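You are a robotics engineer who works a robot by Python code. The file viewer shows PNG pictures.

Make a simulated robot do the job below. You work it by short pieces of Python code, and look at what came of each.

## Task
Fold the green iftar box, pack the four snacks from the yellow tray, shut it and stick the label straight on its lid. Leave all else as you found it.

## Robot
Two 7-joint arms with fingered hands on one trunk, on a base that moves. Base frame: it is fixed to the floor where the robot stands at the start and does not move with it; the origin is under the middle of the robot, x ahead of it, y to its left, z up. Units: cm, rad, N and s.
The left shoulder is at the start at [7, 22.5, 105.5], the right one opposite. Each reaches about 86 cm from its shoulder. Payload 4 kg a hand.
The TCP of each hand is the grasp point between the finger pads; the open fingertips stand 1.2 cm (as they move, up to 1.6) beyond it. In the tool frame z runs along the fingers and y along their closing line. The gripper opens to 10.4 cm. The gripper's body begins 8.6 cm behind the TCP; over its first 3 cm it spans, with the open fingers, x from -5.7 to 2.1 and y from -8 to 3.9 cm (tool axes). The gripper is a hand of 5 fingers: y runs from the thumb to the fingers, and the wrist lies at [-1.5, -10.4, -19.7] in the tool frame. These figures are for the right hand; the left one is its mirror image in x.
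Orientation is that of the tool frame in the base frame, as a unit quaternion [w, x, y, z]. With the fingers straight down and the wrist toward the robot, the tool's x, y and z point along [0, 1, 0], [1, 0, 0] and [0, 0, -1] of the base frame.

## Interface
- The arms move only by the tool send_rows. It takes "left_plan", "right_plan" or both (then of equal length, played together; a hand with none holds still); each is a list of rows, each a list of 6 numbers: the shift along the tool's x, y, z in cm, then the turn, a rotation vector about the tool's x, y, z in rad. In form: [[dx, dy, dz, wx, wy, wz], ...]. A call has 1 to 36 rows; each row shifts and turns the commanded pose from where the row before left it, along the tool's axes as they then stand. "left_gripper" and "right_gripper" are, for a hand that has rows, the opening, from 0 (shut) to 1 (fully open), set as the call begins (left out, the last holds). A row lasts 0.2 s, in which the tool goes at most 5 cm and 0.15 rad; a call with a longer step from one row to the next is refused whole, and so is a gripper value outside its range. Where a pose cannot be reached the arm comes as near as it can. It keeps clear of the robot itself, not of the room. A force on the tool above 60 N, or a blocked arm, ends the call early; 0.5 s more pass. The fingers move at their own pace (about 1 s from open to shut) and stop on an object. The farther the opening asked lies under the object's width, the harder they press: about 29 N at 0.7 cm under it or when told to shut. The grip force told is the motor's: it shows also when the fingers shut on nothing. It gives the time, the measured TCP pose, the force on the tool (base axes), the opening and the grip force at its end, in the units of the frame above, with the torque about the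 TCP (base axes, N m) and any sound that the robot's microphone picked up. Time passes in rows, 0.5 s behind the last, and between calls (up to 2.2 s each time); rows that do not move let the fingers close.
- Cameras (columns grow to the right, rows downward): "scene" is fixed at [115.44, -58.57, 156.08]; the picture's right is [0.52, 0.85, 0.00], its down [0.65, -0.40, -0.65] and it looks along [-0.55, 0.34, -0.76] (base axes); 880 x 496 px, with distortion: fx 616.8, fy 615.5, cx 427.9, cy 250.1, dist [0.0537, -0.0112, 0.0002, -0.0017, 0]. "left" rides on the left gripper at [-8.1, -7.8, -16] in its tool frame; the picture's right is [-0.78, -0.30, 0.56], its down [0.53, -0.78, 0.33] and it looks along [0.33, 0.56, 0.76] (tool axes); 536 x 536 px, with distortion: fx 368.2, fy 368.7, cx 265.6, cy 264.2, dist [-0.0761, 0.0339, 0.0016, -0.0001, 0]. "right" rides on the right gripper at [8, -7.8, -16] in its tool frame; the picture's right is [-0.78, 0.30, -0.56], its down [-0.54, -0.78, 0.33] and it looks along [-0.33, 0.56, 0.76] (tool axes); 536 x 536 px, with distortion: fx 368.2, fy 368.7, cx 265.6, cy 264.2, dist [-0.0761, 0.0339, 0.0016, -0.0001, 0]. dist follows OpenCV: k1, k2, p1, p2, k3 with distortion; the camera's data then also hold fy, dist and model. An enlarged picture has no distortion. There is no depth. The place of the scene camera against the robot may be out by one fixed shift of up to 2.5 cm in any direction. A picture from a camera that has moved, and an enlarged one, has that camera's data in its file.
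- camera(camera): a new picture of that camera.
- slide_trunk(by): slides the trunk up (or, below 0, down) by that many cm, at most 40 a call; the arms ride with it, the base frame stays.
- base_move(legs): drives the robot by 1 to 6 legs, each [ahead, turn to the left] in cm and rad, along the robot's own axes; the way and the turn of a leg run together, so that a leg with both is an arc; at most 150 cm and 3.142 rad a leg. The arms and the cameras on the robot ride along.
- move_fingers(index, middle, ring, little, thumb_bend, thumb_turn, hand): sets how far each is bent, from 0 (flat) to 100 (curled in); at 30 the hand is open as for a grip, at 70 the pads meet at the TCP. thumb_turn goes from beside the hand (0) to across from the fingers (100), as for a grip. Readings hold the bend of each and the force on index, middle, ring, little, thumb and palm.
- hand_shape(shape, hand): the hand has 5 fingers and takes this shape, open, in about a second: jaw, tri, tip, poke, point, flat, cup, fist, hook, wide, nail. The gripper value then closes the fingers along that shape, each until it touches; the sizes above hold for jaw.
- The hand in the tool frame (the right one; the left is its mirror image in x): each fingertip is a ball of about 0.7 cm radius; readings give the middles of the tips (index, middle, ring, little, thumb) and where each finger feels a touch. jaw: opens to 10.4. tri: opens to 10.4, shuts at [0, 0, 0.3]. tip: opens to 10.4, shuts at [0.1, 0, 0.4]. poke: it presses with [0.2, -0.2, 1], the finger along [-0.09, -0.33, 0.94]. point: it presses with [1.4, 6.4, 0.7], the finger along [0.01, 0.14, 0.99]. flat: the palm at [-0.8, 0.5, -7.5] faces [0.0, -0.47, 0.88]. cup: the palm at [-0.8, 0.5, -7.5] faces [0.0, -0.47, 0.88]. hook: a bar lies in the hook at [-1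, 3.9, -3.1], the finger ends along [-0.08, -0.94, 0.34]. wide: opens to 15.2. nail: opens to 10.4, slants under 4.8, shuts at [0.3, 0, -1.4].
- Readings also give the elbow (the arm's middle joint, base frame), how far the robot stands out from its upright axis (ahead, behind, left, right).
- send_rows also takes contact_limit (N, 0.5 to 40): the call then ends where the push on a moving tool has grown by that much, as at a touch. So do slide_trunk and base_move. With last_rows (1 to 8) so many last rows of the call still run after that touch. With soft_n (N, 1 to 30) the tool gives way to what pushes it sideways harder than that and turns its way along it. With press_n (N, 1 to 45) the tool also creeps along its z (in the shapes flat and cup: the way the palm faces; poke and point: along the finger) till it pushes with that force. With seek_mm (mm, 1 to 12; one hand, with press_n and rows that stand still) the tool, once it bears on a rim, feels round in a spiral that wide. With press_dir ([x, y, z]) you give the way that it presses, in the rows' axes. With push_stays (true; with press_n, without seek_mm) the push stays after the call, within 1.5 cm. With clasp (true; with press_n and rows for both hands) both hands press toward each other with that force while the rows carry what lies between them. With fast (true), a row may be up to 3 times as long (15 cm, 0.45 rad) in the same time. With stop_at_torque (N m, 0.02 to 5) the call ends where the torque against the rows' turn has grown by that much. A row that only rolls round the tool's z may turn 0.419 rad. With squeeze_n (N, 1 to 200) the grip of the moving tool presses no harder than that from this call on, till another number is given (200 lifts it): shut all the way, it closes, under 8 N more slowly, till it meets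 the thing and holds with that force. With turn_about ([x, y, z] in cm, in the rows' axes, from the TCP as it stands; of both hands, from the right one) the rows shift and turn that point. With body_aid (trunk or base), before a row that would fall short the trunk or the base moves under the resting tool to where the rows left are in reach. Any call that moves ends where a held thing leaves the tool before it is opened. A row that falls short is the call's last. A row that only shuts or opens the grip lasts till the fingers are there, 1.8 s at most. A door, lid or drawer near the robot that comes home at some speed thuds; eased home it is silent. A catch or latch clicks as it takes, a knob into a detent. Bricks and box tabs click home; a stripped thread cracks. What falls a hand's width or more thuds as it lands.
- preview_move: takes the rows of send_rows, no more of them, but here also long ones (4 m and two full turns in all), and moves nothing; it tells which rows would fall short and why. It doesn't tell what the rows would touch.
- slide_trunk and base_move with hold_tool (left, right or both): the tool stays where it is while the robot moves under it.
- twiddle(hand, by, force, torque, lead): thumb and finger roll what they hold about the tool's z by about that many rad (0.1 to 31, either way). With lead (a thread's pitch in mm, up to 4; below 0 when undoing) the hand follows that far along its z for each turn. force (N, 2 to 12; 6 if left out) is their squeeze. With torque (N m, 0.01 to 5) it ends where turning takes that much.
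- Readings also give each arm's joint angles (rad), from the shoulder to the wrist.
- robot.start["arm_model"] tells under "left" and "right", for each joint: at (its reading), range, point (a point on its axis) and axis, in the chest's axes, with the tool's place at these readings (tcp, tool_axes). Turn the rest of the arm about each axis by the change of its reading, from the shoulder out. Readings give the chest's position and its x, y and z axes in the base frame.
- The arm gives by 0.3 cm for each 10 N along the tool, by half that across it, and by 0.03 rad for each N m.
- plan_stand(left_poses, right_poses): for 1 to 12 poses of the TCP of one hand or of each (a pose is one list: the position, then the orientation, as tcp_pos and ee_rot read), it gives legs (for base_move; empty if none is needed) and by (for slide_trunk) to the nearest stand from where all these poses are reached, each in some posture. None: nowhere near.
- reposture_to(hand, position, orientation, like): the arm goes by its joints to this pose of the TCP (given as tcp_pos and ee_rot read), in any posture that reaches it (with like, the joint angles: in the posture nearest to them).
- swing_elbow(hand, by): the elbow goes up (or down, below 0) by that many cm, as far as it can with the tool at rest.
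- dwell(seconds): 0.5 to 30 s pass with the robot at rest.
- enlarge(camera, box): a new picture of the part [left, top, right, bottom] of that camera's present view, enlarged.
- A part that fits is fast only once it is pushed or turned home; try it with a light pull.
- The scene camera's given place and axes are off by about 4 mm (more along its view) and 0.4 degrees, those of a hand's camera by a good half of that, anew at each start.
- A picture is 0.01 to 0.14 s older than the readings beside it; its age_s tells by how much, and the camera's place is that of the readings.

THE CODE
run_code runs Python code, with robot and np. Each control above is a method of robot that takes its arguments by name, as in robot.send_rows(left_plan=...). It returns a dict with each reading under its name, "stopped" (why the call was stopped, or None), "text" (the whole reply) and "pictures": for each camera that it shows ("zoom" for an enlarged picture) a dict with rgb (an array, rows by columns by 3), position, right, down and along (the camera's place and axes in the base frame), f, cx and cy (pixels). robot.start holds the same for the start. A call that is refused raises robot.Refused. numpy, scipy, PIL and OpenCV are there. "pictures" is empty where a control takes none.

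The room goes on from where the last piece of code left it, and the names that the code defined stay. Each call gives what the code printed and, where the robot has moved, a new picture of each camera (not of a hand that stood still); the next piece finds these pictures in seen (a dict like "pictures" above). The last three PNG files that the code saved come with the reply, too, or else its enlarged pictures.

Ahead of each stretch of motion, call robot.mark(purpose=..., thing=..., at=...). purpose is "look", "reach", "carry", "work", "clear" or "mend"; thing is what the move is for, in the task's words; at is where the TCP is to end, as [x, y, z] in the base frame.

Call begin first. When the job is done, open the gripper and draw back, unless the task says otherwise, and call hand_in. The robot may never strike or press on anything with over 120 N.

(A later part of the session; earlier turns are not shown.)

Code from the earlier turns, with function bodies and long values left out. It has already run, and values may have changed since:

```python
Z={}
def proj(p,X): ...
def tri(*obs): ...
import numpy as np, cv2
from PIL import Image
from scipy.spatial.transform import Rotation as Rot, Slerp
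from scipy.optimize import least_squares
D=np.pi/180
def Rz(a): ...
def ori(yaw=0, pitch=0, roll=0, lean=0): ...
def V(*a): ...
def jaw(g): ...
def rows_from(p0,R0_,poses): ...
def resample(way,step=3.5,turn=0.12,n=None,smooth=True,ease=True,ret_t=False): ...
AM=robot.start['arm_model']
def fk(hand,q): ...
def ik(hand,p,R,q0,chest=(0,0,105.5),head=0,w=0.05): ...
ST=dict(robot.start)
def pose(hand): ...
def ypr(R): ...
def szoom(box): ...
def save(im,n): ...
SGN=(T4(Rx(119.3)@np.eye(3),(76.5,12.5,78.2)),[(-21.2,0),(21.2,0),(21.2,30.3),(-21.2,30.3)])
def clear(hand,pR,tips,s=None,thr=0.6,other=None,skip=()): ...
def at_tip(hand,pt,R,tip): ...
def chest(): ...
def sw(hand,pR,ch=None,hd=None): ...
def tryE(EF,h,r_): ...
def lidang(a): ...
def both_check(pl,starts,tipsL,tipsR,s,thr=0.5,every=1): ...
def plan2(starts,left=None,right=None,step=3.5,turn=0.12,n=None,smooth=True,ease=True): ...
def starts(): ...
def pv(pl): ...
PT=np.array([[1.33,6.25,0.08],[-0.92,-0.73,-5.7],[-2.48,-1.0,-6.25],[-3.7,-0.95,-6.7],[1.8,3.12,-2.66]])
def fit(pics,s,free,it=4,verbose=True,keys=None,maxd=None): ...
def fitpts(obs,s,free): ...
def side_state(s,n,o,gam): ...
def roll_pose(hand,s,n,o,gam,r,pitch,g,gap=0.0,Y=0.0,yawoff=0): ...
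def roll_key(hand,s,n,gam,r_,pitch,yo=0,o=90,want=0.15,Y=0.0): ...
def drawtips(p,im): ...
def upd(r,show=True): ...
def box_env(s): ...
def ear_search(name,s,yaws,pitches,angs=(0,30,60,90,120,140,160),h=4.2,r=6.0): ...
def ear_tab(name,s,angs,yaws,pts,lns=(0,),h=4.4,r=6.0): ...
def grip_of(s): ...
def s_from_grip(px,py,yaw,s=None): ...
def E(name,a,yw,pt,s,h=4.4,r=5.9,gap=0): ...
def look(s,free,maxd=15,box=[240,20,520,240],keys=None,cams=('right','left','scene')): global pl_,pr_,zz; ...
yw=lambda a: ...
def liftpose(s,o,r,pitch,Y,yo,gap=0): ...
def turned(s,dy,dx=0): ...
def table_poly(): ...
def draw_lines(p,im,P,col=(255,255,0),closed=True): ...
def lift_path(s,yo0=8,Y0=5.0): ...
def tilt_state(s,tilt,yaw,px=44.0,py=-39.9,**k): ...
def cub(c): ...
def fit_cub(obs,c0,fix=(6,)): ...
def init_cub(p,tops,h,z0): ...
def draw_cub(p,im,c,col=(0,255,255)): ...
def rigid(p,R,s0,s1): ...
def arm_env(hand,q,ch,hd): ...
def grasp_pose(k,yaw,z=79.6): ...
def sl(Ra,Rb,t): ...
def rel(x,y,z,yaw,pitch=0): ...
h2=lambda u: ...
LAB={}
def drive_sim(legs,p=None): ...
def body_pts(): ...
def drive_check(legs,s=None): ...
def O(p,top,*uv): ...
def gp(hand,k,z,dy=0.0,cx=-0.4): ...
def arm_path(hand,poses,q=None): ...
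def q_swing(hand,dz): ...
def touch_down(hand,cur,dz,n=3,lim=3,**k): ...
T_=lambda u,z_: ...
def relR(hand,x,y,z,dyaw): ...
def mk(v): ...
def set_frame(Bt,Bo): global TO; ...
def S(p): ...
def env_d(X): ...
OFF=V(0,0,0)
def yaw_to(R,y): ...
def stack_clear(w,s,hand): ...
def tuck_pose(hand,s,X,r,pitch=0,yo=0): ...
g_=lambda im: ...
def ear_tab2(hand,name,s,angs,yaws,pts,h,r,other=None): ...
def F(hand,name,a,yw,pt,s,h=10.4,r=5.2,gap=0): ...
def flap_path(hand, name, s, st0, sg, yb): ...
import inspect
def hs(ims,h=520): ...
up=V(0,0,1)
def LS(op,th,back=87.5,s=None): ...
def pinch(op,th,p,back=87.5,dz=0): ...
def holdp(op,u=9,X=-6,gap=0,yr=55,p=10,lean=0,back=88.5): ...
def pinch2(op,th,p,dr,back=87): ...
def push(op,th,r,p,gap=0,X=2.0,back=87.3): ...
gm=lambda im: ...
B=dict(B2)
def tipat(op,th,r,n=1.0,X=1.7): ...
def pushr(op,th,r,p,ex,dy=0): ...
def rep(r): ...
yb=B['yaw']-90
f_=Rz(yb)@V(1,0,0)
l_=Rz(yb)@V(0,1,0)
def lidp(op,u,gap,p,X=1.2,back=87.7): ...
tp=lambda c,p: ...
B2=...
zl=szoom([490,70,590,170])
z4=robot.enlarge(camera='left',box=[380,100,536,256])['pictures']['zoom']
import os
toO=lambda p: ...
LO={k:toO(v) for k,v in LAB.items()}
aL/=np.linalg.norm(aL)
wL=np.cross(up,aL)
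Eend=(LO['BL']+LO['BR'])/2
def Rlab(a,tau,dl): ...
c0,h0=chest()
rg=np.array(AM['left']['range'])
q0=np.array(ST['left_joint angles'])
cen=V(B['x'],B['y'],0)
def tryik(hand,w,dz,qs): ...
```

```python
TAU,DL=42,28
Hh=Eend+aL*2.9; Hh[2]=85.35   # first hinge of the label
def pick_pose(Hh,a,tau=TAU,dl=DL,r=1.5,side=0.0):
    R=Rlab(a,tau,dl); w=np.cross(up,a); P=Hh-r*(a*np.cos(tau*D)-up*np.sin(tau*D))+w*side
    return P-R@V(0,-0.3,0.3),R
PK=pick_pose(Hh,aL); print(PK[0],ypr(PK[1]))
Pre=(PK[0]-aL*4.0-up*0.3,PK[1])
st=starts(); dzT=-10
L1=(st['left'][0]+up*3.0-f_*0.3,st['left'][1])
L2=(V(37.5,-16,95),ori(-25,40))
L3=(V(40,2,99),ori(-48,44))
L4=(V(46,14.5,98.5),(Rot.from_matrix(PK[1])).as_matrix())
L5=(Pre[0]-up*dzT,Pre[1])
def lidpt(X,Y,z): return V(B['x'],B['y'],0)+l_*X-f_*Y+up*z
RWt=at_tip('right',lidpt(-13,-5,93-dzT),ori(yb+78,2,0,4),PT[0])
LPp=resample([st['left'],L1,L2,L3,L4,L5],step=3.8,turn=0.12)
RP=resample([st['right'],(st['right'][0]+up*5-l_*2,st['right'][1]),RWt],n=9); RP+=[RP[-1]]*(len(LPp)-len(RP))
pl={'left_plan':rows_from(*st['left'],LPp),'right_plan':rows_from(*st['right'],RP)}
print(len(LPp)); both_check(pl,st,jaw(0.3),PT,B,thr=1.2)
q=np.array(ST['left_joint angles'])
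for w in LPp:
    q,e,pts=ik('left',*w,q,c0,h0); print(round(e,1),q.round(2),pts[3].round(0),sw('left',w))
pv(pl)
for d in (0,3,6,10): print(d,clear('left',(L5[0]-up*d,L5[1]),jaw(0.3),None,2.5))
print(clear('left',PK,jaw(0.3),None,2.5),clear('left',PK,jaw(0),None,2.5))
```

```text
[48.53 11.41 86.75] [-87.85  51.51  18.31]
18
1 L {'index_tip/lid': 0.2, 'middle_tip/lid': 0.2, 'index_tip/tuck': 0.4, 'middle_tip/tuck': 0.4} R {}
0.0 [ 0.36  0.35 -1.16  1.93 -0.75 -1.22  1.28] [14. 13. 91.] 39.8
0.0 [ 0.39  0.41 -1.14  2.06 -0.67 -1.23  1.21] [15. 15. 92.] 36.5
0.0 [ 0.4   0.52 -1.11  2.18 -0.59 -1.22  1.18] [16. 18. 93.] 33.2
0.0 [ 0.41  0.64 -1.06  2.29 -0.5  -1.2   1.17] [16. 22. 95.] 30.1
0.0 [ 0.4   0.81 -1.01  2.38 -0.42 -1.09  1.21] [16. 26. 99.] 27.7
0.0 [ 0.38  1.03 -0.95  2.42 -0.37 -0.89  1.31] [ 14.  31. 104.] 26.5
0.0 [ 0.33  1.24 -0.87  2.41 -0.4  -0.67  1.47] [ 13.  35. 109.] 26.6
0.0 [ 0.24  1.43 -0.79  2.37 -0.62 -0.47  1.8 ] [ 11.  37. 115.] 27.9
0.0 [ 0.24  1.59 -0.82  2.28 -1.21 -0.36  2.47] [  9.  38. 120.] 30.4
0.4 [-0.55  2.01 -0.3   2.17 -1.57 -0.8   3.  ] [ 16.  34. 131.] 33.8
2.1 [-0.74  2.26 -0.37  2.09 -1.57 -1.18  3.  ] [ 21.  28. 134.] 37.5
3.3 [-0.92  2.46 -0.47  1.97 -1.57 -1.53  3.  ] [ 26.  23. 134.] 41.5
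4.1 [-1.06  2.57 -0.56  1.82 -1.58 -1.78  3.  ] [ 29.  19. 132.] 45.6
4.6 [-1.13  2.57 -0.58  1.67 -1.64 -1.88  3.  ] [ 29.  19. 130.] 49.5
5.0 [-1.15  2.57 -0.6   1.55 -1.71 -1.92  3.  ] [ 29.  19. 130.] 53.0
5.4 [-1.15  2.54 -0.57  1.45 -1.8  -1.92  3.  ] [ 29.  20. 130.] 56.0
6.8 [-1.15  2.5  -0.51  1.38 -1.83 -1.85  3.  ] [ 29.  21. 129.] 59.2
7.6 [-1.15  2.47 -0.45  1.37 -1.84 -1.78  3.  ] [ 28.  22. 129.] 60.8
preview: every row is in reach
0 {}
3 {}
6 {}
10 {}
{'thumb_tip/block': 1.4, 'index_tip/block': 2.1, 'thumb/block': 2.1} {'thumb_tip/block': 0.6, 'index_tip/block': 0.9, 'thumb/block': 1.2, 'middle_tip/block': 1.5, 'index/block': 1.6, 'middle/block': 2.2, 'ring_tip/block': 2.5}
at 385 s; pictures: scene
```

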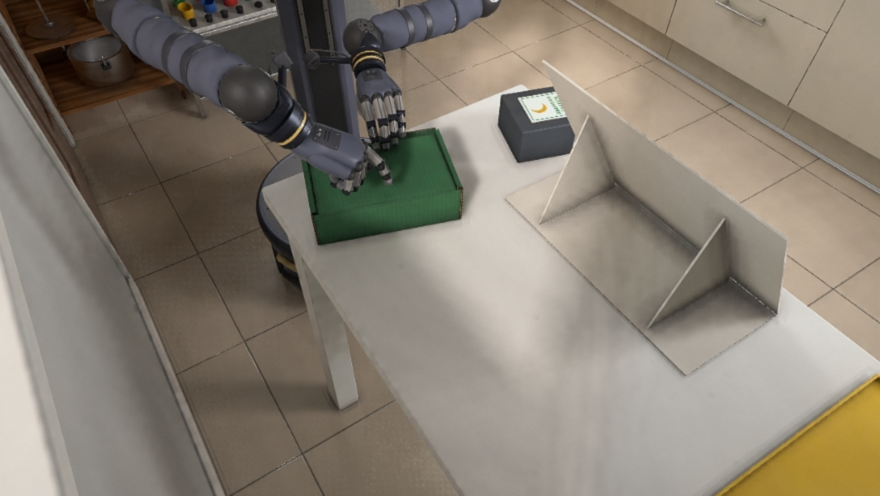

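```python
for n in (6,9,12,15,18):
    r_=robot.preview_move(left_plan=pl['left_plan'][:n]); print(n,{k:v for k,v in r_.items() if k not in('text','pictures')}); 
print(r_['text'])
```

```text
6 {'stopped': None, 'every row is in reach': '', 'left fingertips at the last pose, as now bent (base frame)': [[40.3, -13.3, 98.7], [41.3, -11.9, 98.8], [42.0, -10.4, 99.1], [42.2, -8.7, 100.0], [35.7, -9.7, 93.7]]}
9 {'stopped': None, 'every row is in reach': '', 'left fingertips at the last pose, as now bent (base frame)': [[41.6, -2.8, 101.0], [42.8, -1.7, 101.1], [43.8, -0.4, 101.3], [44.4, 1.3, 102.3], [38.1, 1.6, 95.7]]}
12 {'stopped': None, 'every row is in reach': '', 'left fingertips at the last pose, as now bent (base frame)': [[42.9, 4.8, 101.2], [44.5, 5.5, 101.4], [45.7, 6.5, 101.8], [46.7, 7.9, 102.9], [41.6, 10.0, 95.5]]}
15 {'stopped': None, 'every row is in reach': '', 'left fingertips at the last pose, as now bent (base frame)': [[44.7, 10.7, 100.8], [46.4, 10.9, 101.3], [47.8, 11.4, 102.0], [49.0, 12.5, 103.2], [46.0, 15.8, 95.2]]}
18 {'stopped': None, 'every row is in reach': '', 'left fingertips at the last pose, as now bent (base frame)': [[49.2, 12.4, 98.6], [50.8, 12.4, 99.2], [52.2, 12.7, 99.9], [53.4, 13.6, 101.2], [51.5, 17.3, 93.1]]}
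every row is in reach
left fingertips at the last pose, as now bent (base frame): [[49.2, 12.4, 98.6], [50.8, 12.4, 99.2], [52.2, 12.7, 99.9], [53.4, 13.6, 101.2], [51.5, 17.3, 93.1]]
at 385 s; pictures: scene
```

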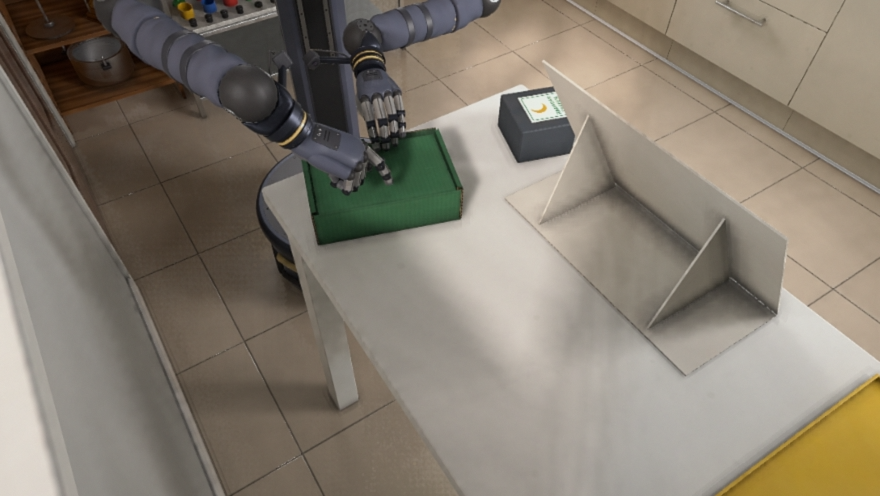

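```python
def fkp(hand,q,c=None,h=None):
    c=c0 if c is None else c; h=h0 if h is None else h
    a,Bm,pts=fk(hand,q); return Rz(h)@a+c,Rz(h)@Bm
qa,e,_=ik('left',st['left'][0]+up*9+l_*1,ori(-22,39),np.array(ST['left_joint angles']),c0,h0); print(qa.round(2),e)
for q5 in(-0.3,0.0,0.3):
  for q2 in (0.9,1.2):
    qb,e,pts=ik('left',*L5,V(0.7,q2,-0.9,0.9,q5,1.5,0.9),c0,h0); print('qb',qb.round(2),round(e,2),pts[3].round(0))
qb,e,pts=ik('left',*L5,V(0.7,1.0,-0.9,0.9,-0.2,1.5,0.9),c0,h0)
for t in np.linspace(0,1,11):
    w=fkp('left',qa*(1-t)+qb*t); print(round(t,1),w[0].round(1),ypr(w[1]).round(0),clear('left',w,jaw(0.3),B,4))
```

```text
[ 0.46  0.42 -1.12  2.13 -0.56 -1.26  1.14] 0.0001020747748311975
qb [ 0.8   1.06 -0.87  0.77 -0.3   1.67  1.  ] 0.0 [ 20.  31. 109.]
qb [ 0.81  1.06 -0.9   0.77 -0.28  1.67  0.99] 0.0 [ 20.  31. 109.]
qb [ 0.84  1.08 -0.98  0.77 -0.23  1.66  0.97] 0.0 [ 20.  31. 110.]
qb [ 0.85  1.08 -1.    0.77 -0.22  1.66  0.96] 0.0 [ 20.  31. 110.]
qb [ 0.89  1.09 -1.08  0.77 -0.17  1.66  0.94] 0.0 [ 20.  31. 110.]
qb [ 0.9   1.09 -1.1   0.77 -0.16  1.66  0.94] 0.0 [ 20.  31. 110.]
0.0 [ 38.  -24.2  92.6] [-22.  39.  -0.] {}
0.1 [ 41.9 -25.1  90.6] [-30.  42.   5.] {'thumb_tip/lid': 2.5, 'thumb/lid': 2.7, 'thumb_tip/tuck': 2.8, 'thumb/tuck': 2.8, 'thumb/front': 3.0, 'thumb_tip/front': 3.5}
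0.2 [ 45.3 -24.6  88.5] [-39.  43.   9.] {'thumb_tip/lid': 0.5, 'thumb/lid': 0.6, 'thumb/tuck': 1.9, 'thumb/front': 2.5, 'index_tip/lid': 3.4, 'middle_tip/lid': 3.6, 'thumb_tip/tuck': 3.9}
0.3 [ 48.4 -22.9  86.7] [-46.  43.  12.] {'thumb/lid': -1.0, 'thumb_tip/lid': -0.3, 'index_tip/lid': 1.5, 'thumb/tuck': 1.6, 'middle_tip/lid': 1.9, 'thumb/dP': 1.9, 'thumb/tP': 2.1, 'thumb/iP': 2.1, 'index/lid': 2.2, 'ring_tip/lid': 2.5, 'middle/lid': 2.6, 'thumb/eFP': 2.7, 'thumb/oP': 2.7, 'thumb/front': 2.8, 'thumb_tip/dP': 2.9, 'thumb_tip/tP': 3.2, 'thumb_tip/iP': 3.2, 'ring/lid': 3.2, 'thumb_tip/eFP': 3.8, 'thumb_tip/eBP': 3.8, 'thumb/eBP': 3.8, 'thumb_tip/oP': 3.8, 'little_tip/lid': 3.9}
0.4 [ 51.  -19.8  85.4] [-54.  43.  14.] {'thumb/oP': -1.0, 'thumb_tip/iP': -0.7, 'thumb/iP': -0.7, 'thumb/eBP': -0.6, 'thumb_tip/dP': -0.6, 'thumb/eFP': -0.5, 'thumb/tP': -0.5, 'thumb/dP': -0.4, 'thumb_tip/eBP': -0.3, 'thumb_tip/oP': -0.1, 'index_tip/lid': 0.2, 'thumb/lid': 0.3, 'middle_tip/lid': 0.6, 'index/lid': 0.9, 'thumb_tip/lid': 1.0, 'ring_tip/tP': 1.2, 'thumb_tip/tP': 1.2, 'ring_tip/iP': 1.2, 'ring_tip/lid': 1.3, 'middle_tip/dP': 1.3, 'ring_tip/dP': 1.3, 'middle_tip/tP': 1.4, 'middle_tip/iP': 1.4, 'middle/lid': 1.4, 'ring_tip/oP': 1.5, 'thumb_tip/eFP': 1.8, 'ring_tip/eBP': 1.9, 'ring/tP': 1.9, 'ring/iP': 1.9, 'middle_tip/oP': 2.0, 'ring/lid': 2.0, 'ring/dP': 2.0, 'middle/dP': 2.0, 'middle_tip/eBP': 2.1, 'ring/oP': 2.1, 'middle/tP': 2.1, 'middle/iP': 2.1, 'index_tip/dP': 2.2, 'little_tip/oP': 2.5, 'index_tip/tP': 2.5, 'little_tip/tP': 2.5, 'index_tip/iP': 2.5, 'ring/eBP': 2.6, 'middle/oP': 2.6, 'index/dP': 2.6, 'ring_tip/back': 2.7, 'palm/oP': 2.7, 'palm/tP': 2.7, 'little_tip/iP': 2.7, 'middle/eBP': 2.8, 'index/tP': 2.8, 'index/iP': 2.8, 'palm/iP': 2.9, 'middle_tip/back': 3.0, 'little_tip/lid':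 3.0, 'little_tip/dP': 3.0, 'index_tip/eBP': 3.1, 'index_tip/oP': 3.1, 'thumb/tuck': 3.1, 'ring/back': 3.2, 'palm/eFP': 3.2, 'little_tip/eBP': 3.2, 'palm/lid': 3.2, 'palm/dP': 3.2, 'middle/back': 3.3, 'little/oP': 3.3, 'little/tP': 3.3, 'index/oP': 3.4, 'little/iP': 3.4, 'index/eBP': 3.5, 'little/lid': 3.6, 'little/dP': 3.6, 'thumb/front': 3.7, 'index_tip/back': 3.8, 'little_tip/back': 3.8, 'palm/tuck': 3.8, 'little/eBP': 3.9, 'palm/front': 4.0}
0.5 [ 53.1 -15.7  84.9] [-61.  43.  15.] {'index_tip/oP': -0.1, 'index_tip/tP': -0.1, 'index/oP': 0.3, 'index/tP': 0.3, 'index_tip/eBP': 0.5, 'index_tip/iP': 0.5, 'index/iP': 0.7, 'index/eBP': 0.9, 'index_tip/lid': 0.9, 'index_tip/dP': 0.9, 'index/lid': 1.0, 'index/dP': 1.0, 'middle_tip/oP': 1.2, 'middle_tip/tP': 1.2, 'middle/oP': 1.3, 'middle/tP': 1.3, 'middle_tip/eBP': 1.6, 'middle_tip/iP': 1.8, 'middle/iP': 1.8, 'middle/eBP': 1.9, 'middle_tip/lid': 2.1, 'middle_tip/dP': 2.1, 'middle/lid': 2.2, 'middle/dP': 2.2, 'ring_tip/oP': 2.6, 'ring_tip/tP': 2.6, 'ring/oP': 2.7, 'ring/tP': 2.7, 'middle_tip/back': 2.9, 'middle/back': 3.0, 'ring_tip/eBP': 3.0, 'thumb_tip/oP': 3.2, 'ring_tip/iP': 3.2, 'ring/eBP': 3.3, 'ring/iP': 3.3, 'wrist/block': 3.4, 'index_tip/back': 3.4, 'ring_tip/back': 3.4, 'thumb_tip/eBP': 3.4, 'thumb/oP': 3.5, 'ring_tip/lid': 3.5, 'ring_tip/dP': 3.5, 'ring/back': 3.6, 'ring/lid': 3.6, 'ring/dP': 3.6, 'index/back': 3.7, 'thumb/eBP': 3.7, 'thumb_tip/iP': 3.8, 'thumb_tip/tP': 3.9}
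0.6 [ 54.4 -10.5  85.4] [-67.  43.  15.] {'thumb/block': 2.0, 'cam/block': 2.4, 'palm/sign': 2.8, 'palm/block': 3.3, 'wrist/block': 3.6}
0.7 [54.8 -4.7 86.9] [-73.  44.  15.] {'palm/sign': -1.1, 'little/sign': -0.5, 'thumb/block': 1.1, 'ring/sign': 1.1, 'middle/sign': 3.2, 'cam/block': 3.6, 'thumb/sign': 3.9}
0.8 [54.3  1.7 89.4] [-79.  46.  16.] {'ring/sign': -0.8, 'little_tip/sign': -0.6, 'little/sign': -0.3, 'middle/sign': 1.0, 'ring_tip/sign': 1.1, 'thumb/sign': 1.4, 'thumb_tip/sign': 1.5, 'middle_tip/sign': 2.0, 'thumb/block': 2.1, 'index/sign': 2.7, 'thumb_tip/block': 2.8, 'index_tip/sign': 3.2}
0.9 [52.7  8.4 92.6] [-83.  48.  17.] {}
1.0 [49.9 15.2 96.5] [-88.  52.  18.] {}
at 385 s; pictures: none, as the robot has not moved
```

```python
def blend_path(hand,qa,qb,P,ts,c,h):
    out=[];Q=[]; q=qa.copy()
    for p,t in zip(P,ts):
        ql=qa*(1-t)+qb*t
        def f(x):
            qq=ql.copy(); qq[[0,1,3]]=x; return np.r_[fkp(hand,qq,c,h)[0]-p,0.01*(x-ql[[0,1,3]])]
        x=least_squares(f,q[[0,1,3]]).x; q=ql.copy(); q[[0,1,3]]=x; Q.append(q); out.append((np.array(p),fkp(hand,q,c,h)[1]))
    return out,Q
A1=(st['left'][0]+up*7.5+l_*1.5,ori(-22,39))
qa,e,_=ik('left',*A1,np.array(ST['left_joint angles']),c0,h0)
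I=np.eye(3)
P=[w[0] for w in resample([(A1[0],I),(V(40.5,-14,95.5),I),(V(44,1,98.5),I),(V(47.5,11,98.3),I),(L5[0],I)],n=14,ease=False)]
ts=np.linspace(0,1,15)[1:]
WP,Q=blend_path('left',qa,qb,P,ts,c0,h0)
for w,q in zip(WP,Q): print(w[0].round(1),ypr(w[1]).round(0),q.round(2),clear('left',w,jaw(0.3),B,3))
LPp=resample([st['left'],(st['left'][0]+up*3.2,st['left'][1]),A1],n=4,ease=False)+WP
LPp=resample([st['left']]+LPp,n=19)
RP=resample([st['right'],(st['right'][0]+up*5-l_*2,st['right'][1]),RWt],n=9); RP+=[RP[-1]]*(len(LPp)-len(RP))
pl={'left_plan':rows_from(*st['left'],LPp),'right_plan':rows_from(*st['right'],RP)}
print(np.linalg.norm(np.array(pl['left_plan'])[:,3:],axis=1).round(2),np.linalg.norm(np.array(pl['left_plan'])[:,:3],axis=1).round(1))
q=np.array(ST['left_joint angles'])
for w in LPp:
    q,e,pts=ik('left',*w,q,c0,h0); print(round(e,1),q.round(2),pts[3].round(0),sw('left',w))
pv(pl)
```

```text
[ 38.8 -21.2  92.6] [-30.  43.   4.] [ 0.45  0.62 -1.11  2.18 -0.56 -1.02  1.16] {}
[ 39.4 -18.5  93.9] [-38.  46.  10.] [ 0.47  0.8  -1.09  2.22 -0.54 -0.81  1.15] {}
[ 40.1 -15.7  94.9] [-45.  46.  17.] [ 0.51  0.96 -1.08  2.23 -0.51 -0.61  1.13] {}
[ 40.8 -12.9  95.8] [-53.  45.  22.] [ 0.55  1.1  -1.07  2.22 -0.49 -0.4   1.12] {}
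[ 41.4 -10.   96.6] [-60.  42.  27.] [ 0.59  1.22 -1.05  2.19 -0.47 -0.19  1.11] {}
[42.  -7.1 97.3] [-67.  39.  30.] [ 0.63  1.32 -1.04  2.13 -0.45  0.01  1.09] {}
[42.7 -4.2 97.9] [-74.  36.  31.] [ 0.66  1.38 -1.02  2.06 -0.42  0.22  1.08] {}
[43.4 -1.3 98.4] [-79.  34.  31.] [ 0.69  1.42 -1.01  1.96 -0.4   0.43  1.07] {}
[44.2  1.6 98.5] [-84.  33.  29.] [ 0.71  1.43 -0.99  1.84 -0.38  0.63  1.05] {}
[45.1  4.5 98.5] [-87.  34.  27.] [ 0.73  1.41 -0.98  1.69 -0.36  0.84  1.04] {}
[46.1  7.4 98.4] [-90.  36.  25.] [ 0.74  1.36 -0.96  1.52 -0.33  1.05  1.03] {}
[47.2 10.3 98.3] [-91.  40.  23.] [ 0.76  1.3  -0.95  1.32 -0.31  1.25  1.01] {}
[48.5 13.  97.9] [-90.  45.  21.] [ 0.78  1.2  -0.93  1.08 -0.29  1.46  1.  ] {}
[49.9 15.2 96.5] [-88.  52.  18.] [ 0.82  1.07 -0.92  0.77 -0.27  1.67  0.98] {}
[0.   0.03 0.06 0.11 0.11 0.11 0.11 0.11 0.11 0.11 0.11 0.11 0.09 0.08 0.08 0.09 0.1  0.11 0.06] [1.7 3.3 3.  1.9 2.  2.  2.1 2.2 2.3 2.5 2.9 3.3 3.3 3.3 3.3 3.3 3.3 3.  1.5]
0.0 [ 0.37  0.35 -1.16  1.92 -0.75 -1.21  1.28] [14. 13. 91.] 40.0
0.0 [ 0.4   0.38 -1.14  2.02 -0.67 -1.23  1.21] [15. 14. 92.] 37.5
0.0 [ 0.44  0.46 -1.12  2.11 -0.58 -1.2   1.16] [17. 16. 93.] 35.1
0.0 [ 0.45  0.57 -1.12  2.16 -0.56 -1.08  1.16] [17. 19. 95.] 33.8
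0.0 [ 0.47  0.69 -1.12  2.19 -0.55 -0.95  1.16] [17. 23. 97.] 32.8
0.0 [ 0.49  0.8  -1.12  2.22 -0.54 -0.82  1.16] [17. 26. 99.] 32.2
0.0 [ 0.52  0.92 -1.11  2.23 -0.53 -0.69  1.16] [ 17.  28. 102.] 31.9
0.0 [ 0.55  1.02 -1.11  2.23 -0.52 -0.54  1.16] [ 17.  31. 105.] 31.9
0.0 [ 0.58  1.13 -1.1   2.21 -0.52 -0.38  1.16] [ 16.  33. 108.] 32.2
0.0 [ 0.61  1.22 -1.09  2.19 -0.52 -0.21  1.16] [ 15.  34. 110.] 33.0
0.0 [ 0.62  1.31 -1.04  2.14 -0.52 -0.01  1.16] [ 14.  35. 113.] 34.3
0.0 [ 0.62  1.38 -0.97  2.06 -0.47  0.22  1.12] [ 13.  36. 114.] 36.4
0.0 [ 0.64  1.42 -0.94  1.95 -0.43  0.45  1.09] [ 13.  37. 116.] 39.2
0.0 [ 0.66  1.42 -0.92  1.81 -0.39  0.68  1.06] [ 13.  37. 116.] 42.6
0.0 [ 0.68  1.39 -0.91  1.64 -0.37  0.9   1.05] [ 13.  36. 115.] 46.5
0.0 [ 0.71  1.34 -0.9   1.44 -0.34  1.13  1.03] [ 14.  36. 114.] 50.7
0.0 [ 0.74  1.25 -0.9   1.21 -0.31  1.35  1.01] [ 16.  34. 112.] 55.0
0.0 [ 0.78  1.14 -0.89  0.93 -0.29  1.56  1.  ] [ 18.  32. 110.] 59.0
0.0 [ 0.81  1.06 -0.9   0.77 -0.28  1.67  0.99] [ 20.  31. 109.] 60.8
preview: every row is in reach
at 385 s; pictures: scene
```

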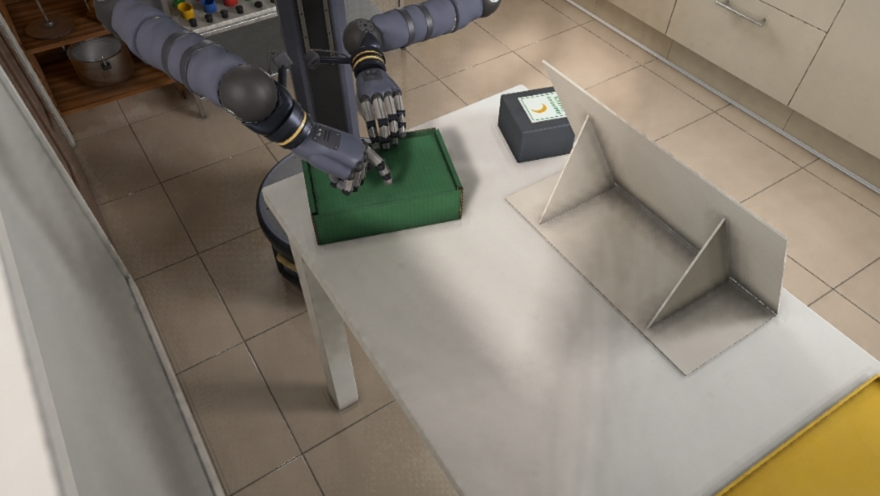

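```python
robot.mark(purpose='clear',thing='lid of the green iftar box',at=[float(v) for v in LPp[3][0]])
r=robot.send_rows(**{k:v[:4] for k,v in pl.items()}); upd(r)
B2=look(B,['x','y','yaw','lid'],15,[250,40,520,260]); print('open',180-B2['back']-B2['lid'])
z4=robot.enlarge(camera='left',box=[280,150,536,406])['pictures']['zoom']; z1=szoom([400,110,480,230])
save(hs([gm(z4['rgb']),z1['rgb']]),'c')
```

```text
t 386.2 stopped: None
  left [38.56, -21.83, 92.09] ypl [-29.4  42.4   2.8] F [0.0, -0.5, 0.4] w 6.37 ff [0.0, 0.1, 0.0, 0.0, 0.0, 0.0] elb [17.01, 19.76, 94.95] touch None
  right [47.49, -39.97, 95.78] ypl [56.   1.1  5.6] F [-0.6, -0.3, -0.6] w 9.59 ff [0.1, 0.0, 0.0, 0.0, 0.0, 0.0] elb [14.17, -57.26, 110.2] touch None
{'x': 45.41, 'y': -28.64, 'yaw': 72.09, 'lid': 91.83} median err px 0.87 n 727
open 0.8705634833758182
at 386 s; pictures: scene, right, left, a.png, b.png, c.png
```

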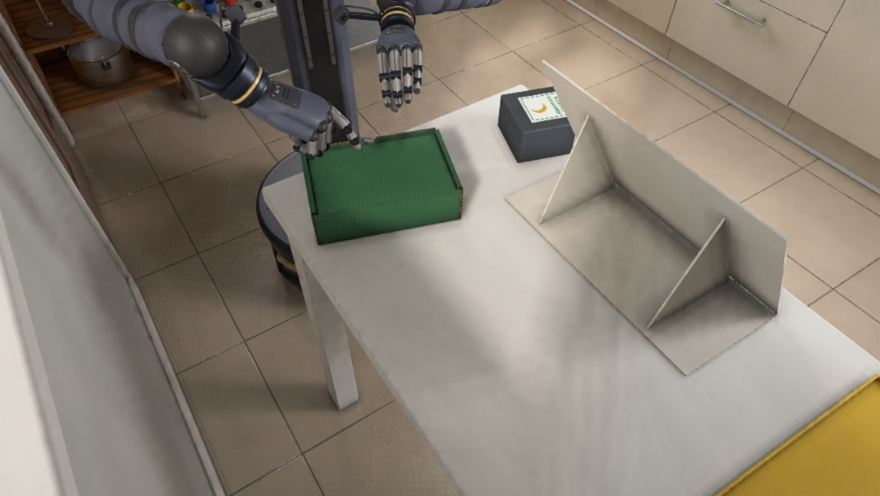

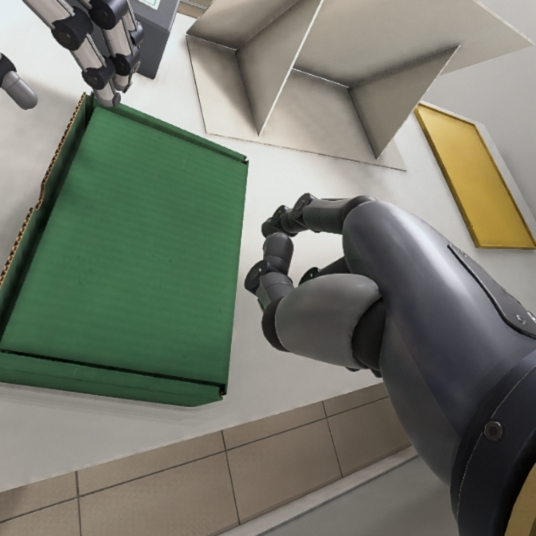

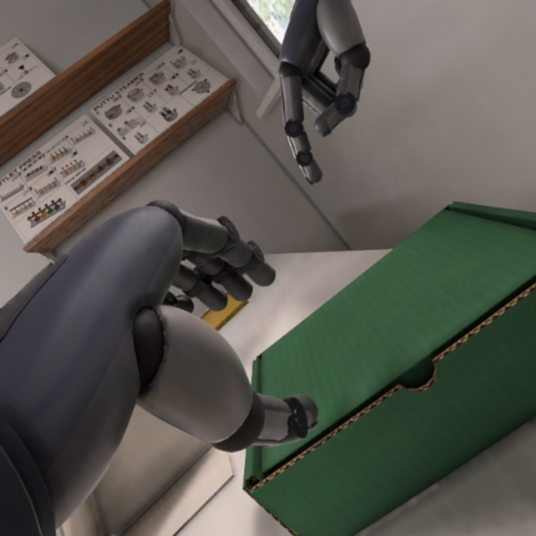

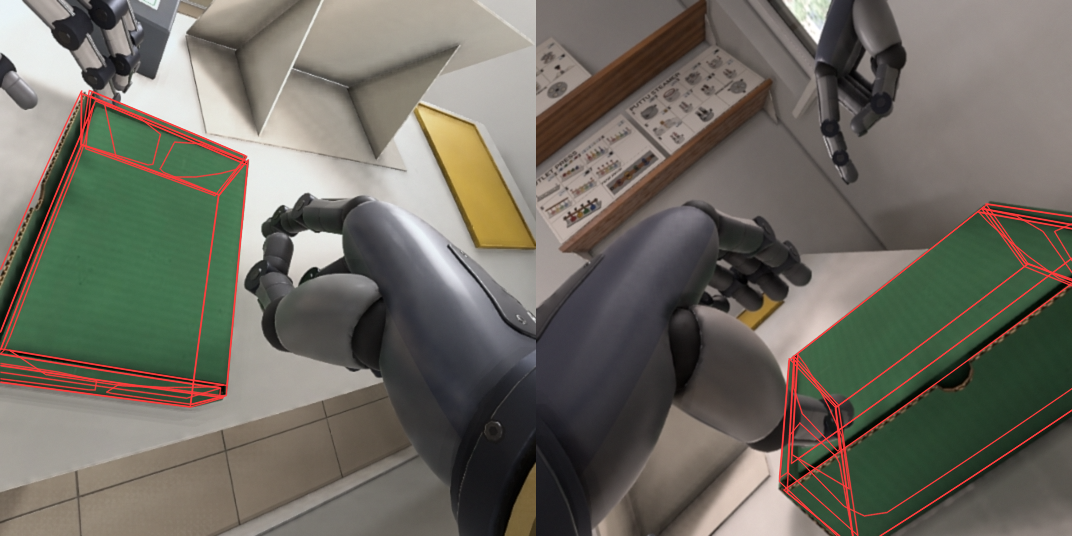

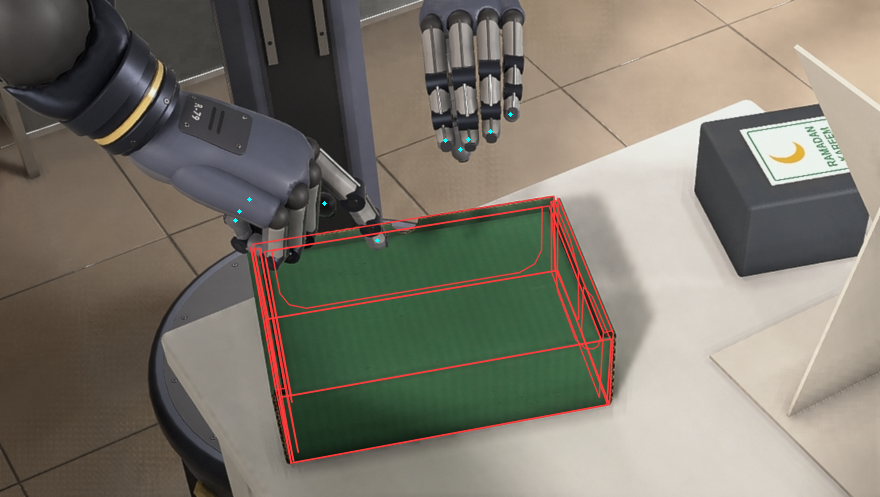

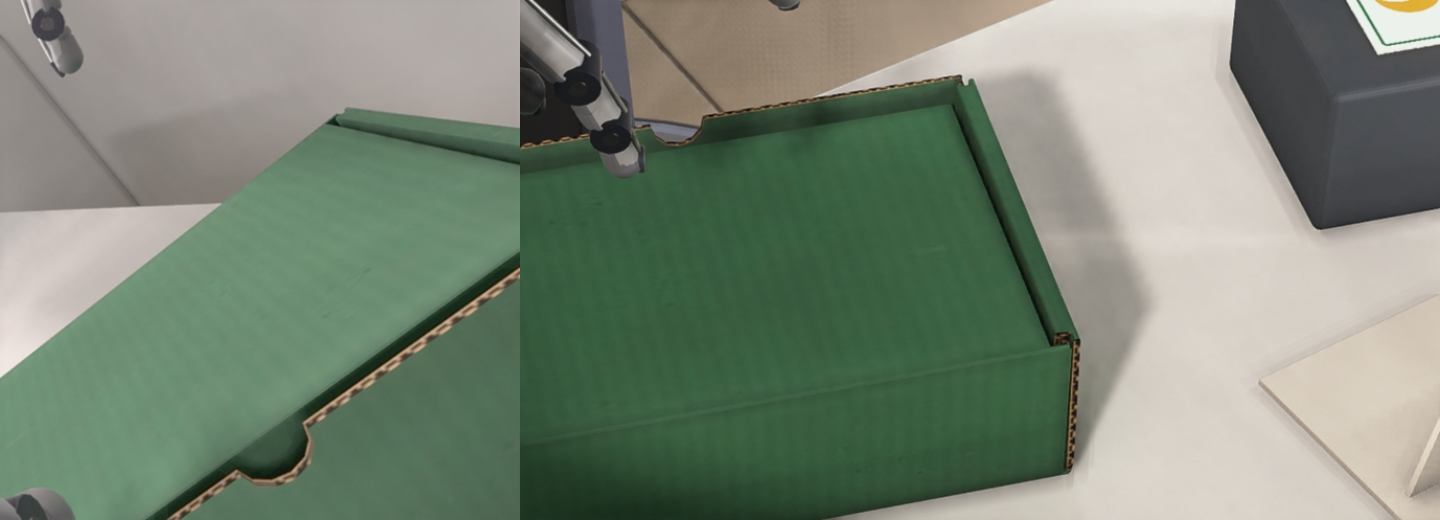

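```python
pl2={k:v[4:] for k,v in pl.items()}
if pv(pl2):
    robot.mark(purpose='reach',thing='label',at=[float(v) for v in L5[0]])
    r=robot.send_rows(**pl2,left_gripper=0.28); upd(r); print(ST['left_joint angles'],ST['chest position'])
    pA=robot.camera(camera='left')['pictures']['left']
    def drawlab(p,LO_=None,im=None):
        L_=LO_ or LO; im=np.ascontiguousarray(p['rgb'].copy() if im is None else im)
        uv=proj(p,np.array([L_[k] for k in('TL','TR','BR','BL')])); cv2.polylines(im,[np.int32(uv*16)],True,(255,40,40),1,cv2.LINE_AA,4)
        uv=proj(p,np.array([L_[k] for k in('barL_out','barR_out','barR_in')])); cv2.polylines(im,[np.int32(uv*16)],False,(40,120,255),1,cv2.LINE_AA,4); return im
    save(drawlab(pA),'a')
```

```text
preview: every row is in reach
t 390.3 stopped: None
  left [50.59, 14.98, 96.13] ypl [-88.8  52.   18.5] F [-0.6, 0.0, 0.3] w 2.85 ff [0.0, 0.1, 0.0, 0.0, 0.0, 0.1] elb [20.95, 29.66, 108.03] touch None
  right [43.97, -48.66, 102.58] ypl [59.8  2.7  3.9] F [0.6, 0.2, 0.1] w 9.59 ff [0.0, 0.1, 0.1, 0.0, 0.0, 0.0] elb [11.13, -61.56, 112.59] touch None
[0.82, 1.014, -0.824, 0.703, -0.354, 1.716, 1.011] [-11.62, -13.75, 119.74]
at 390 s; pictures: scene, right, left, a.png
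```

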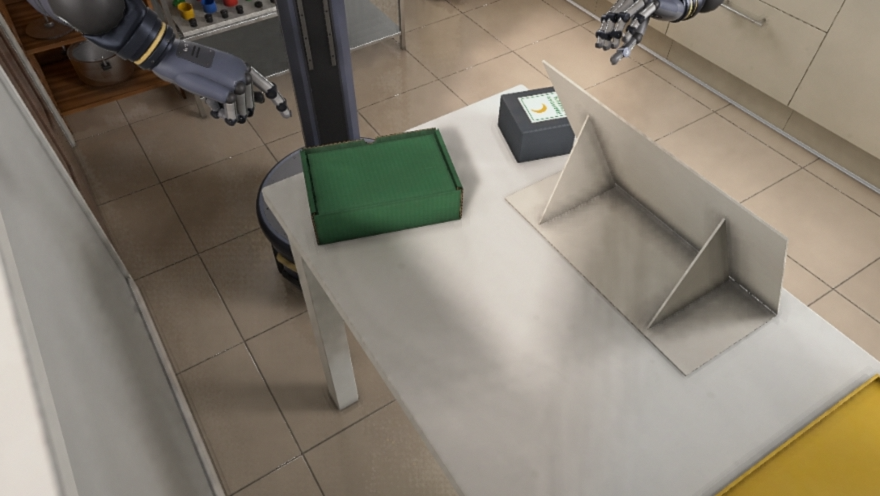

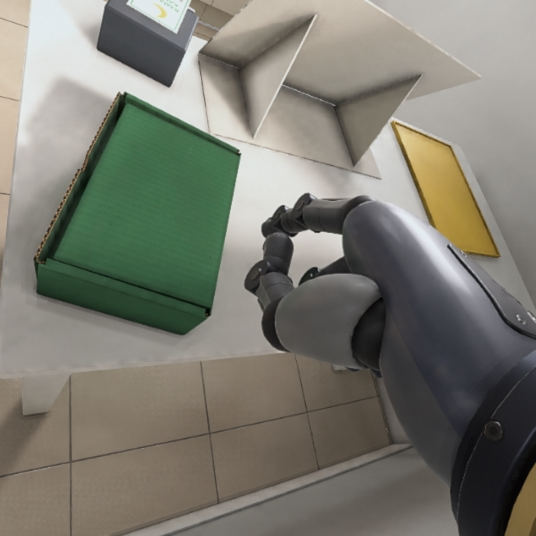

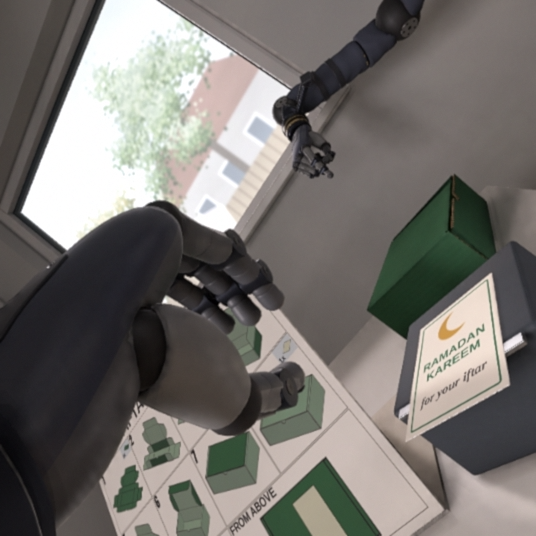

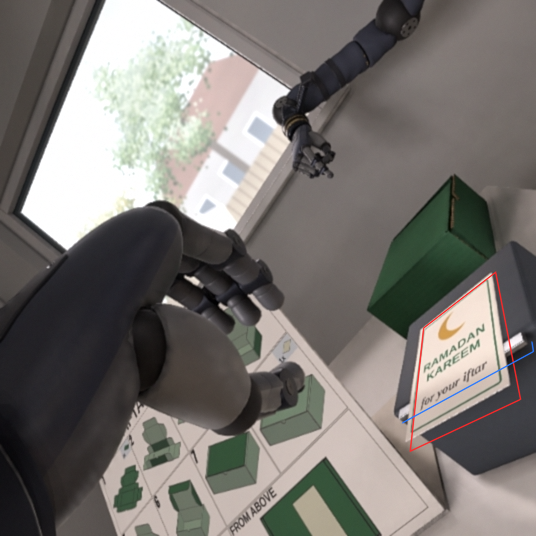

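```python
zA=robot.enlarge(camera='left',box=[356,255,536,455])['pictures']['zoom']
print(clear('left',(pose('left')[0]-up*10,pose('left')[1]),jaw(0.28),None,4),clear('right',(pose('right')[0]-up*10,pose('right')[1]),PT,B,4))
robot.mark(purpose='reach',thing='label',at=[float(v) for v in pose('left')[0]-up*10])
r=robot.slide_trunk(by=-10); upd(r); print(ST['chest position'])
pB=robot.camera(camera='left')['pictures']['left']
uv=proj(pB,np.array([LO[k] for k in LO])); print(uv.round(0))
lo=np.maximum(uv.min(0)-30,0); hi=np.minimum(uv.max(0)+30,536)
zB=robot.enlarge(camera='left',box=[int(lo[0]),int(lo[1]),int(hi[0]),int(hi[1])])['pictures']['zoom']
up2=lambda im:cv2.resize(im,None,fx=2,fy=2,interpolation=cv2.INTER_CUBIC)
save(up2(zA['rgb']),'a'); save(up2(zB['rgb']),'b'); print(zA['rgb'].shape,zB['rgb'].shape)
```

```text
{'index_tip/block': 2.9, 'index/block': 3.3, 'middle_tip/block': 3.6} {}
t 392.2 stopped: None
  left [50.53, 15.03, 86.19] ypl [-88.8  51.9  18.6] F [-0.4, -0.7, 0.2] w 2.85 ff [0.0, 0.0, 0.0, 0.1, 0.0, 0.0] elb [21.2, 29.74, 97.79] touch None
  right [44.07, -48.74, 92.84] ypl [59.8  2.7  3.9] F [0.0, 0.7, 0.2] w 9.59 ff [0.0, 0.1, 0.0, 0.0, 0.0, 0.1] elb [10.93, -61.92, 103.05] touch None
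[-11.58, -13.64, 109.97]
[[280. 351.]
 [355. 274.]
 [330. 257.]
 [385. 191.]
 [286. 333.]
 [378. 235.]
 [382. 229.]
 [391. 214.]]
(536, 536, 3) (536, 536, 3)
at 392 s; pictures: scene, right, left, a.png, b.png
```

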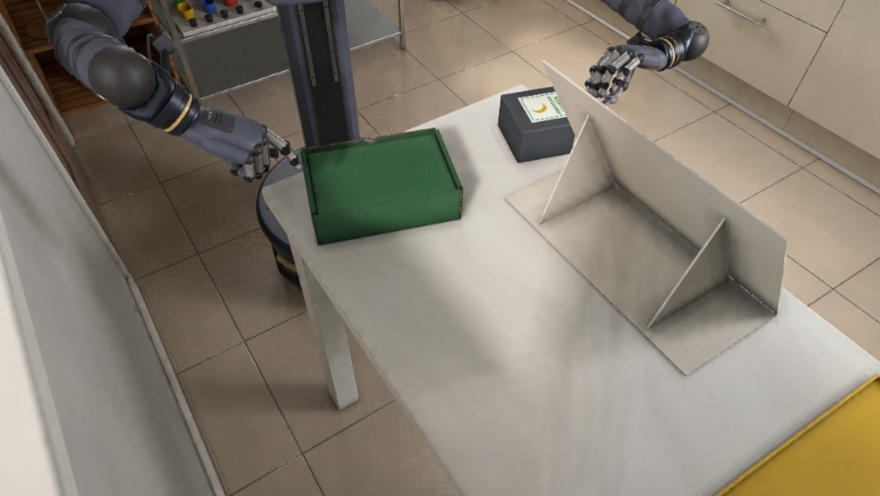

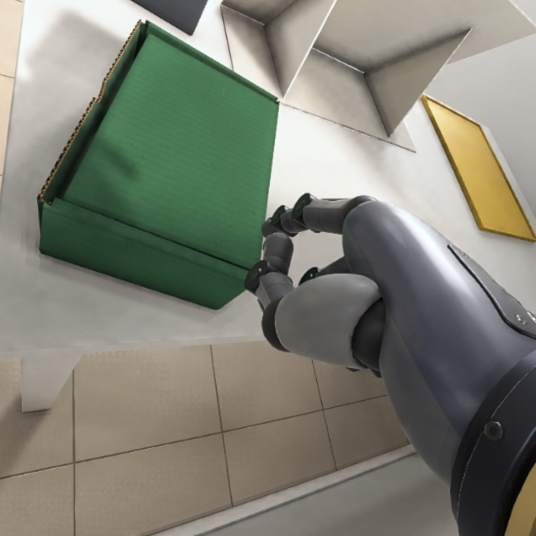

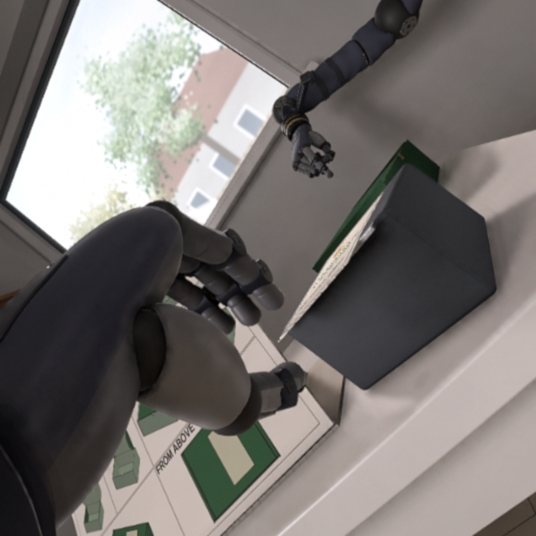

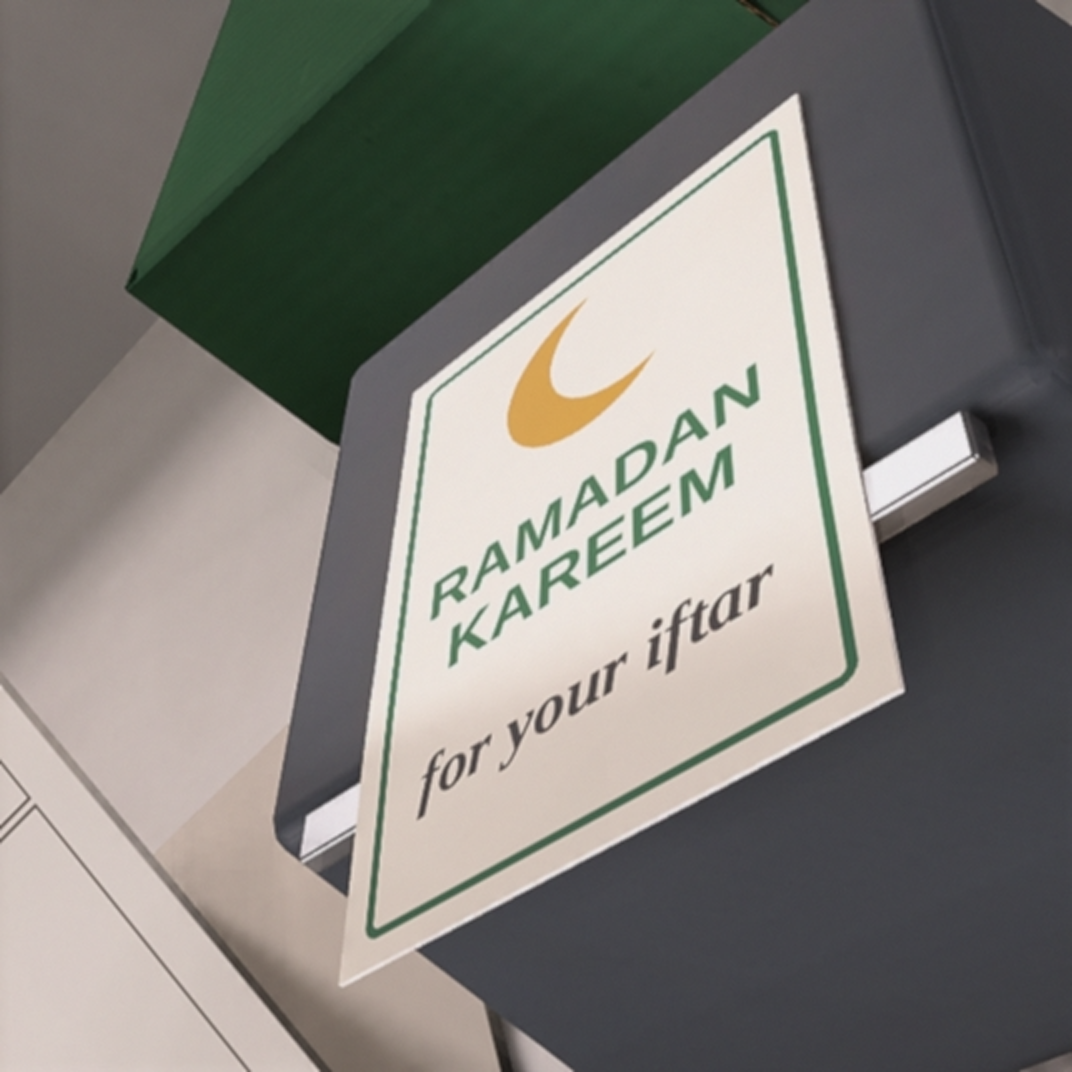

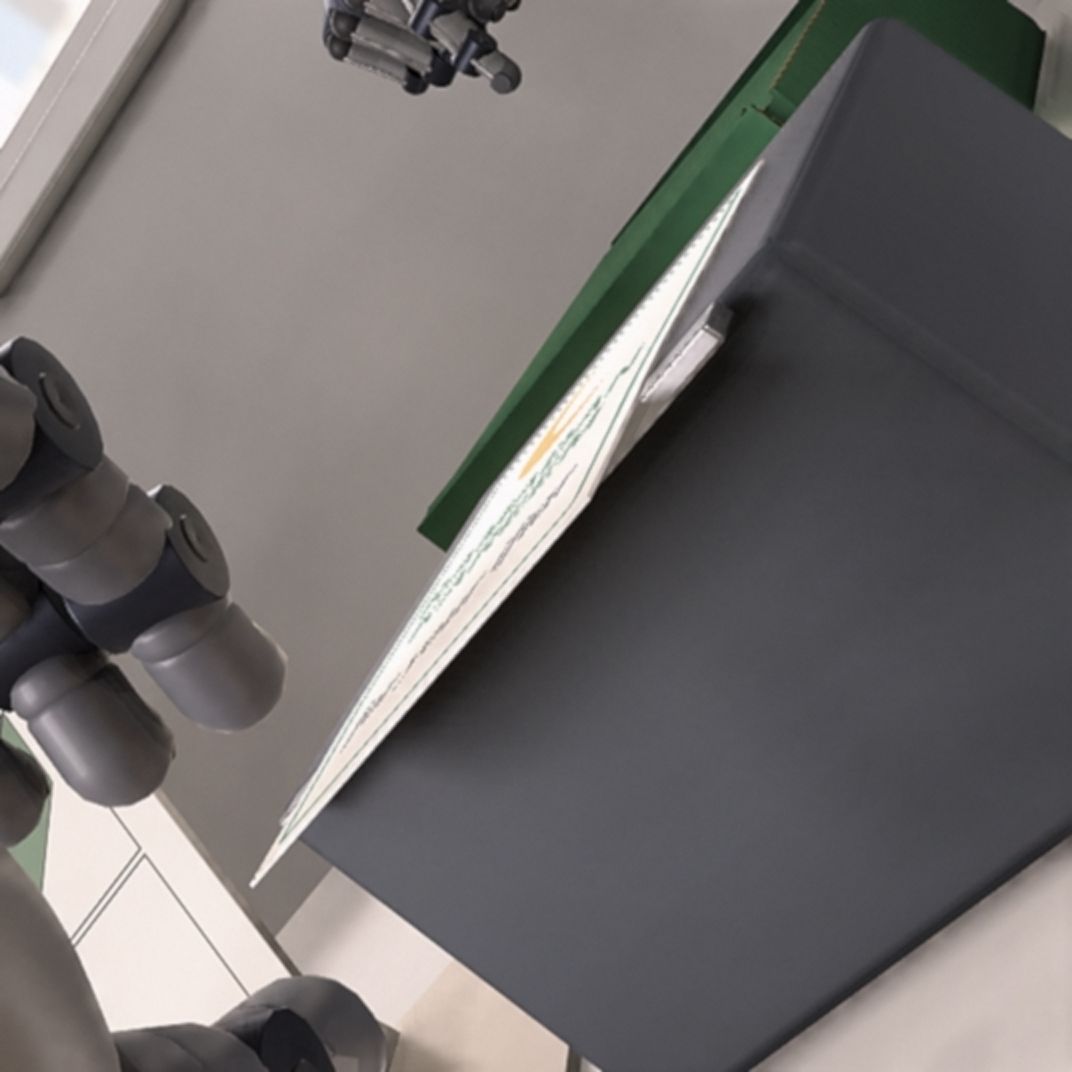

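```python
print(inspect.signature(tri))
def tri2(a,ua,b,ub):
    A=np.zeros((3,3)); bb=np.zeros(3); rays=[]
    for p,u in((a,ua),(b,ub)):
        u=(np.array(u,float)+0.5)/2-0.5
        d=np.array(p['along'])+np.array(p['right'])*(u[0]-p['cx'])/p['f']+np.array(p['down'])*(u[1]-p['cy'])/p['f']; d/=np.linalg.norm(d)
        Pm=np.eye(3)-np.outer(d,d); A+=Pm; bb+=Pm@np.array(p['position']); rays.append((Pm,np.array(p['position'])))
    x=np.linalg.solve(A,bb); return x,max(np.linalg.norm(Pm@(x-o)) for Pm,o in rays)
N_={}
for k,ua,ub in(('BR',(903,692),(592,496)),('BL',(339,985),(251,885)),('TR',(798,95),(762,161)),('TL',(411,393),(487,495)),('barR_out',(980,455),(721,340)),('barR_in',(962,412),(716,306)),('barL_out',(300,860),(283,824))):
    N_[k],e=tri2(zA,ua,zB,ub); print(k,N_[k].round(2),round(e,2),'old',LO[k].round(2))
print(np.linalg.norm(N_['BR']-N_['BL']),np.linalg.norm(N_['TR']-N_['TL']),np.linalg.norm(N_['BR']-N_['TR']),np.linalg.norm(N_['BL']-N_['TL']))
for a,b in(('TR','BR'),('TL','BL')): d=N_[a]-N_[b]; print(np.degrees(np.arctan2(d[1],d[0])))
for a,b in(('BL','BR'),('TL','TR'),('barL_out','barR_out')): d=N_[a]-N_[b]; print(np.degrees(np.arctan2(d[1],d[0]))-90)
p,R=pose('left'); tips=p+np.array(ST['left_fingertips'])@R.T; print(tips.round(2)); print(proj(zB,tips)*2, proj(pB,tips))
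save(drawtips(pB,drawlab(pB,N_)),'a')
```

```text
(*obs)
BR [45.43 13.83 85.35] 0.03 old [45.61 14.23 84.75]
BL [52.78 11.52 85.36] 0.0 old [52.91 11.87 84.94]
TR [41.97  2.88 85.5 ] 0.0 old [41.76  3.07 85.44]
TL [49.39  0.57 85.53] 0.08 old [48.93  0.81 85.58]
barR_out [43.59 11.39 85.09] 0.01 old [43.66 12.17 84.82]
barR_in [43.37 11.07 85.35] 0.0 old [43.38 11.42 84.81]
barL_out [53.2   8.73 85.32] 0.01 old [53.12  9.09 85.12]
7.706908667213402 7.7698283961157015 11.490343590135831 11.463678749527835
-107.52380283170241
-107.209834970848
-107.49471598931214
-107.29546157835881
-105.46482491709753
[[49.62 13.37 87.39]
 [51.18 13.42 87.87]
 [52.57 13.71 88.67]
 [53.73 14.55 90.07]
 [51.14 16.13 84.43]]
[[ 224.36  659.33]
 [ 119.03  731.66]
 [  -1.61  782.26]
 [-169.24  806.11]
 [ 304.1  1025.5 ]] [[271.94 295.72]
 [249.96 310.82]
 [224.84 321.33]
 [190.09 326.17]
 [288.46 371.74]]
at 392 s; pictures: a.png
```

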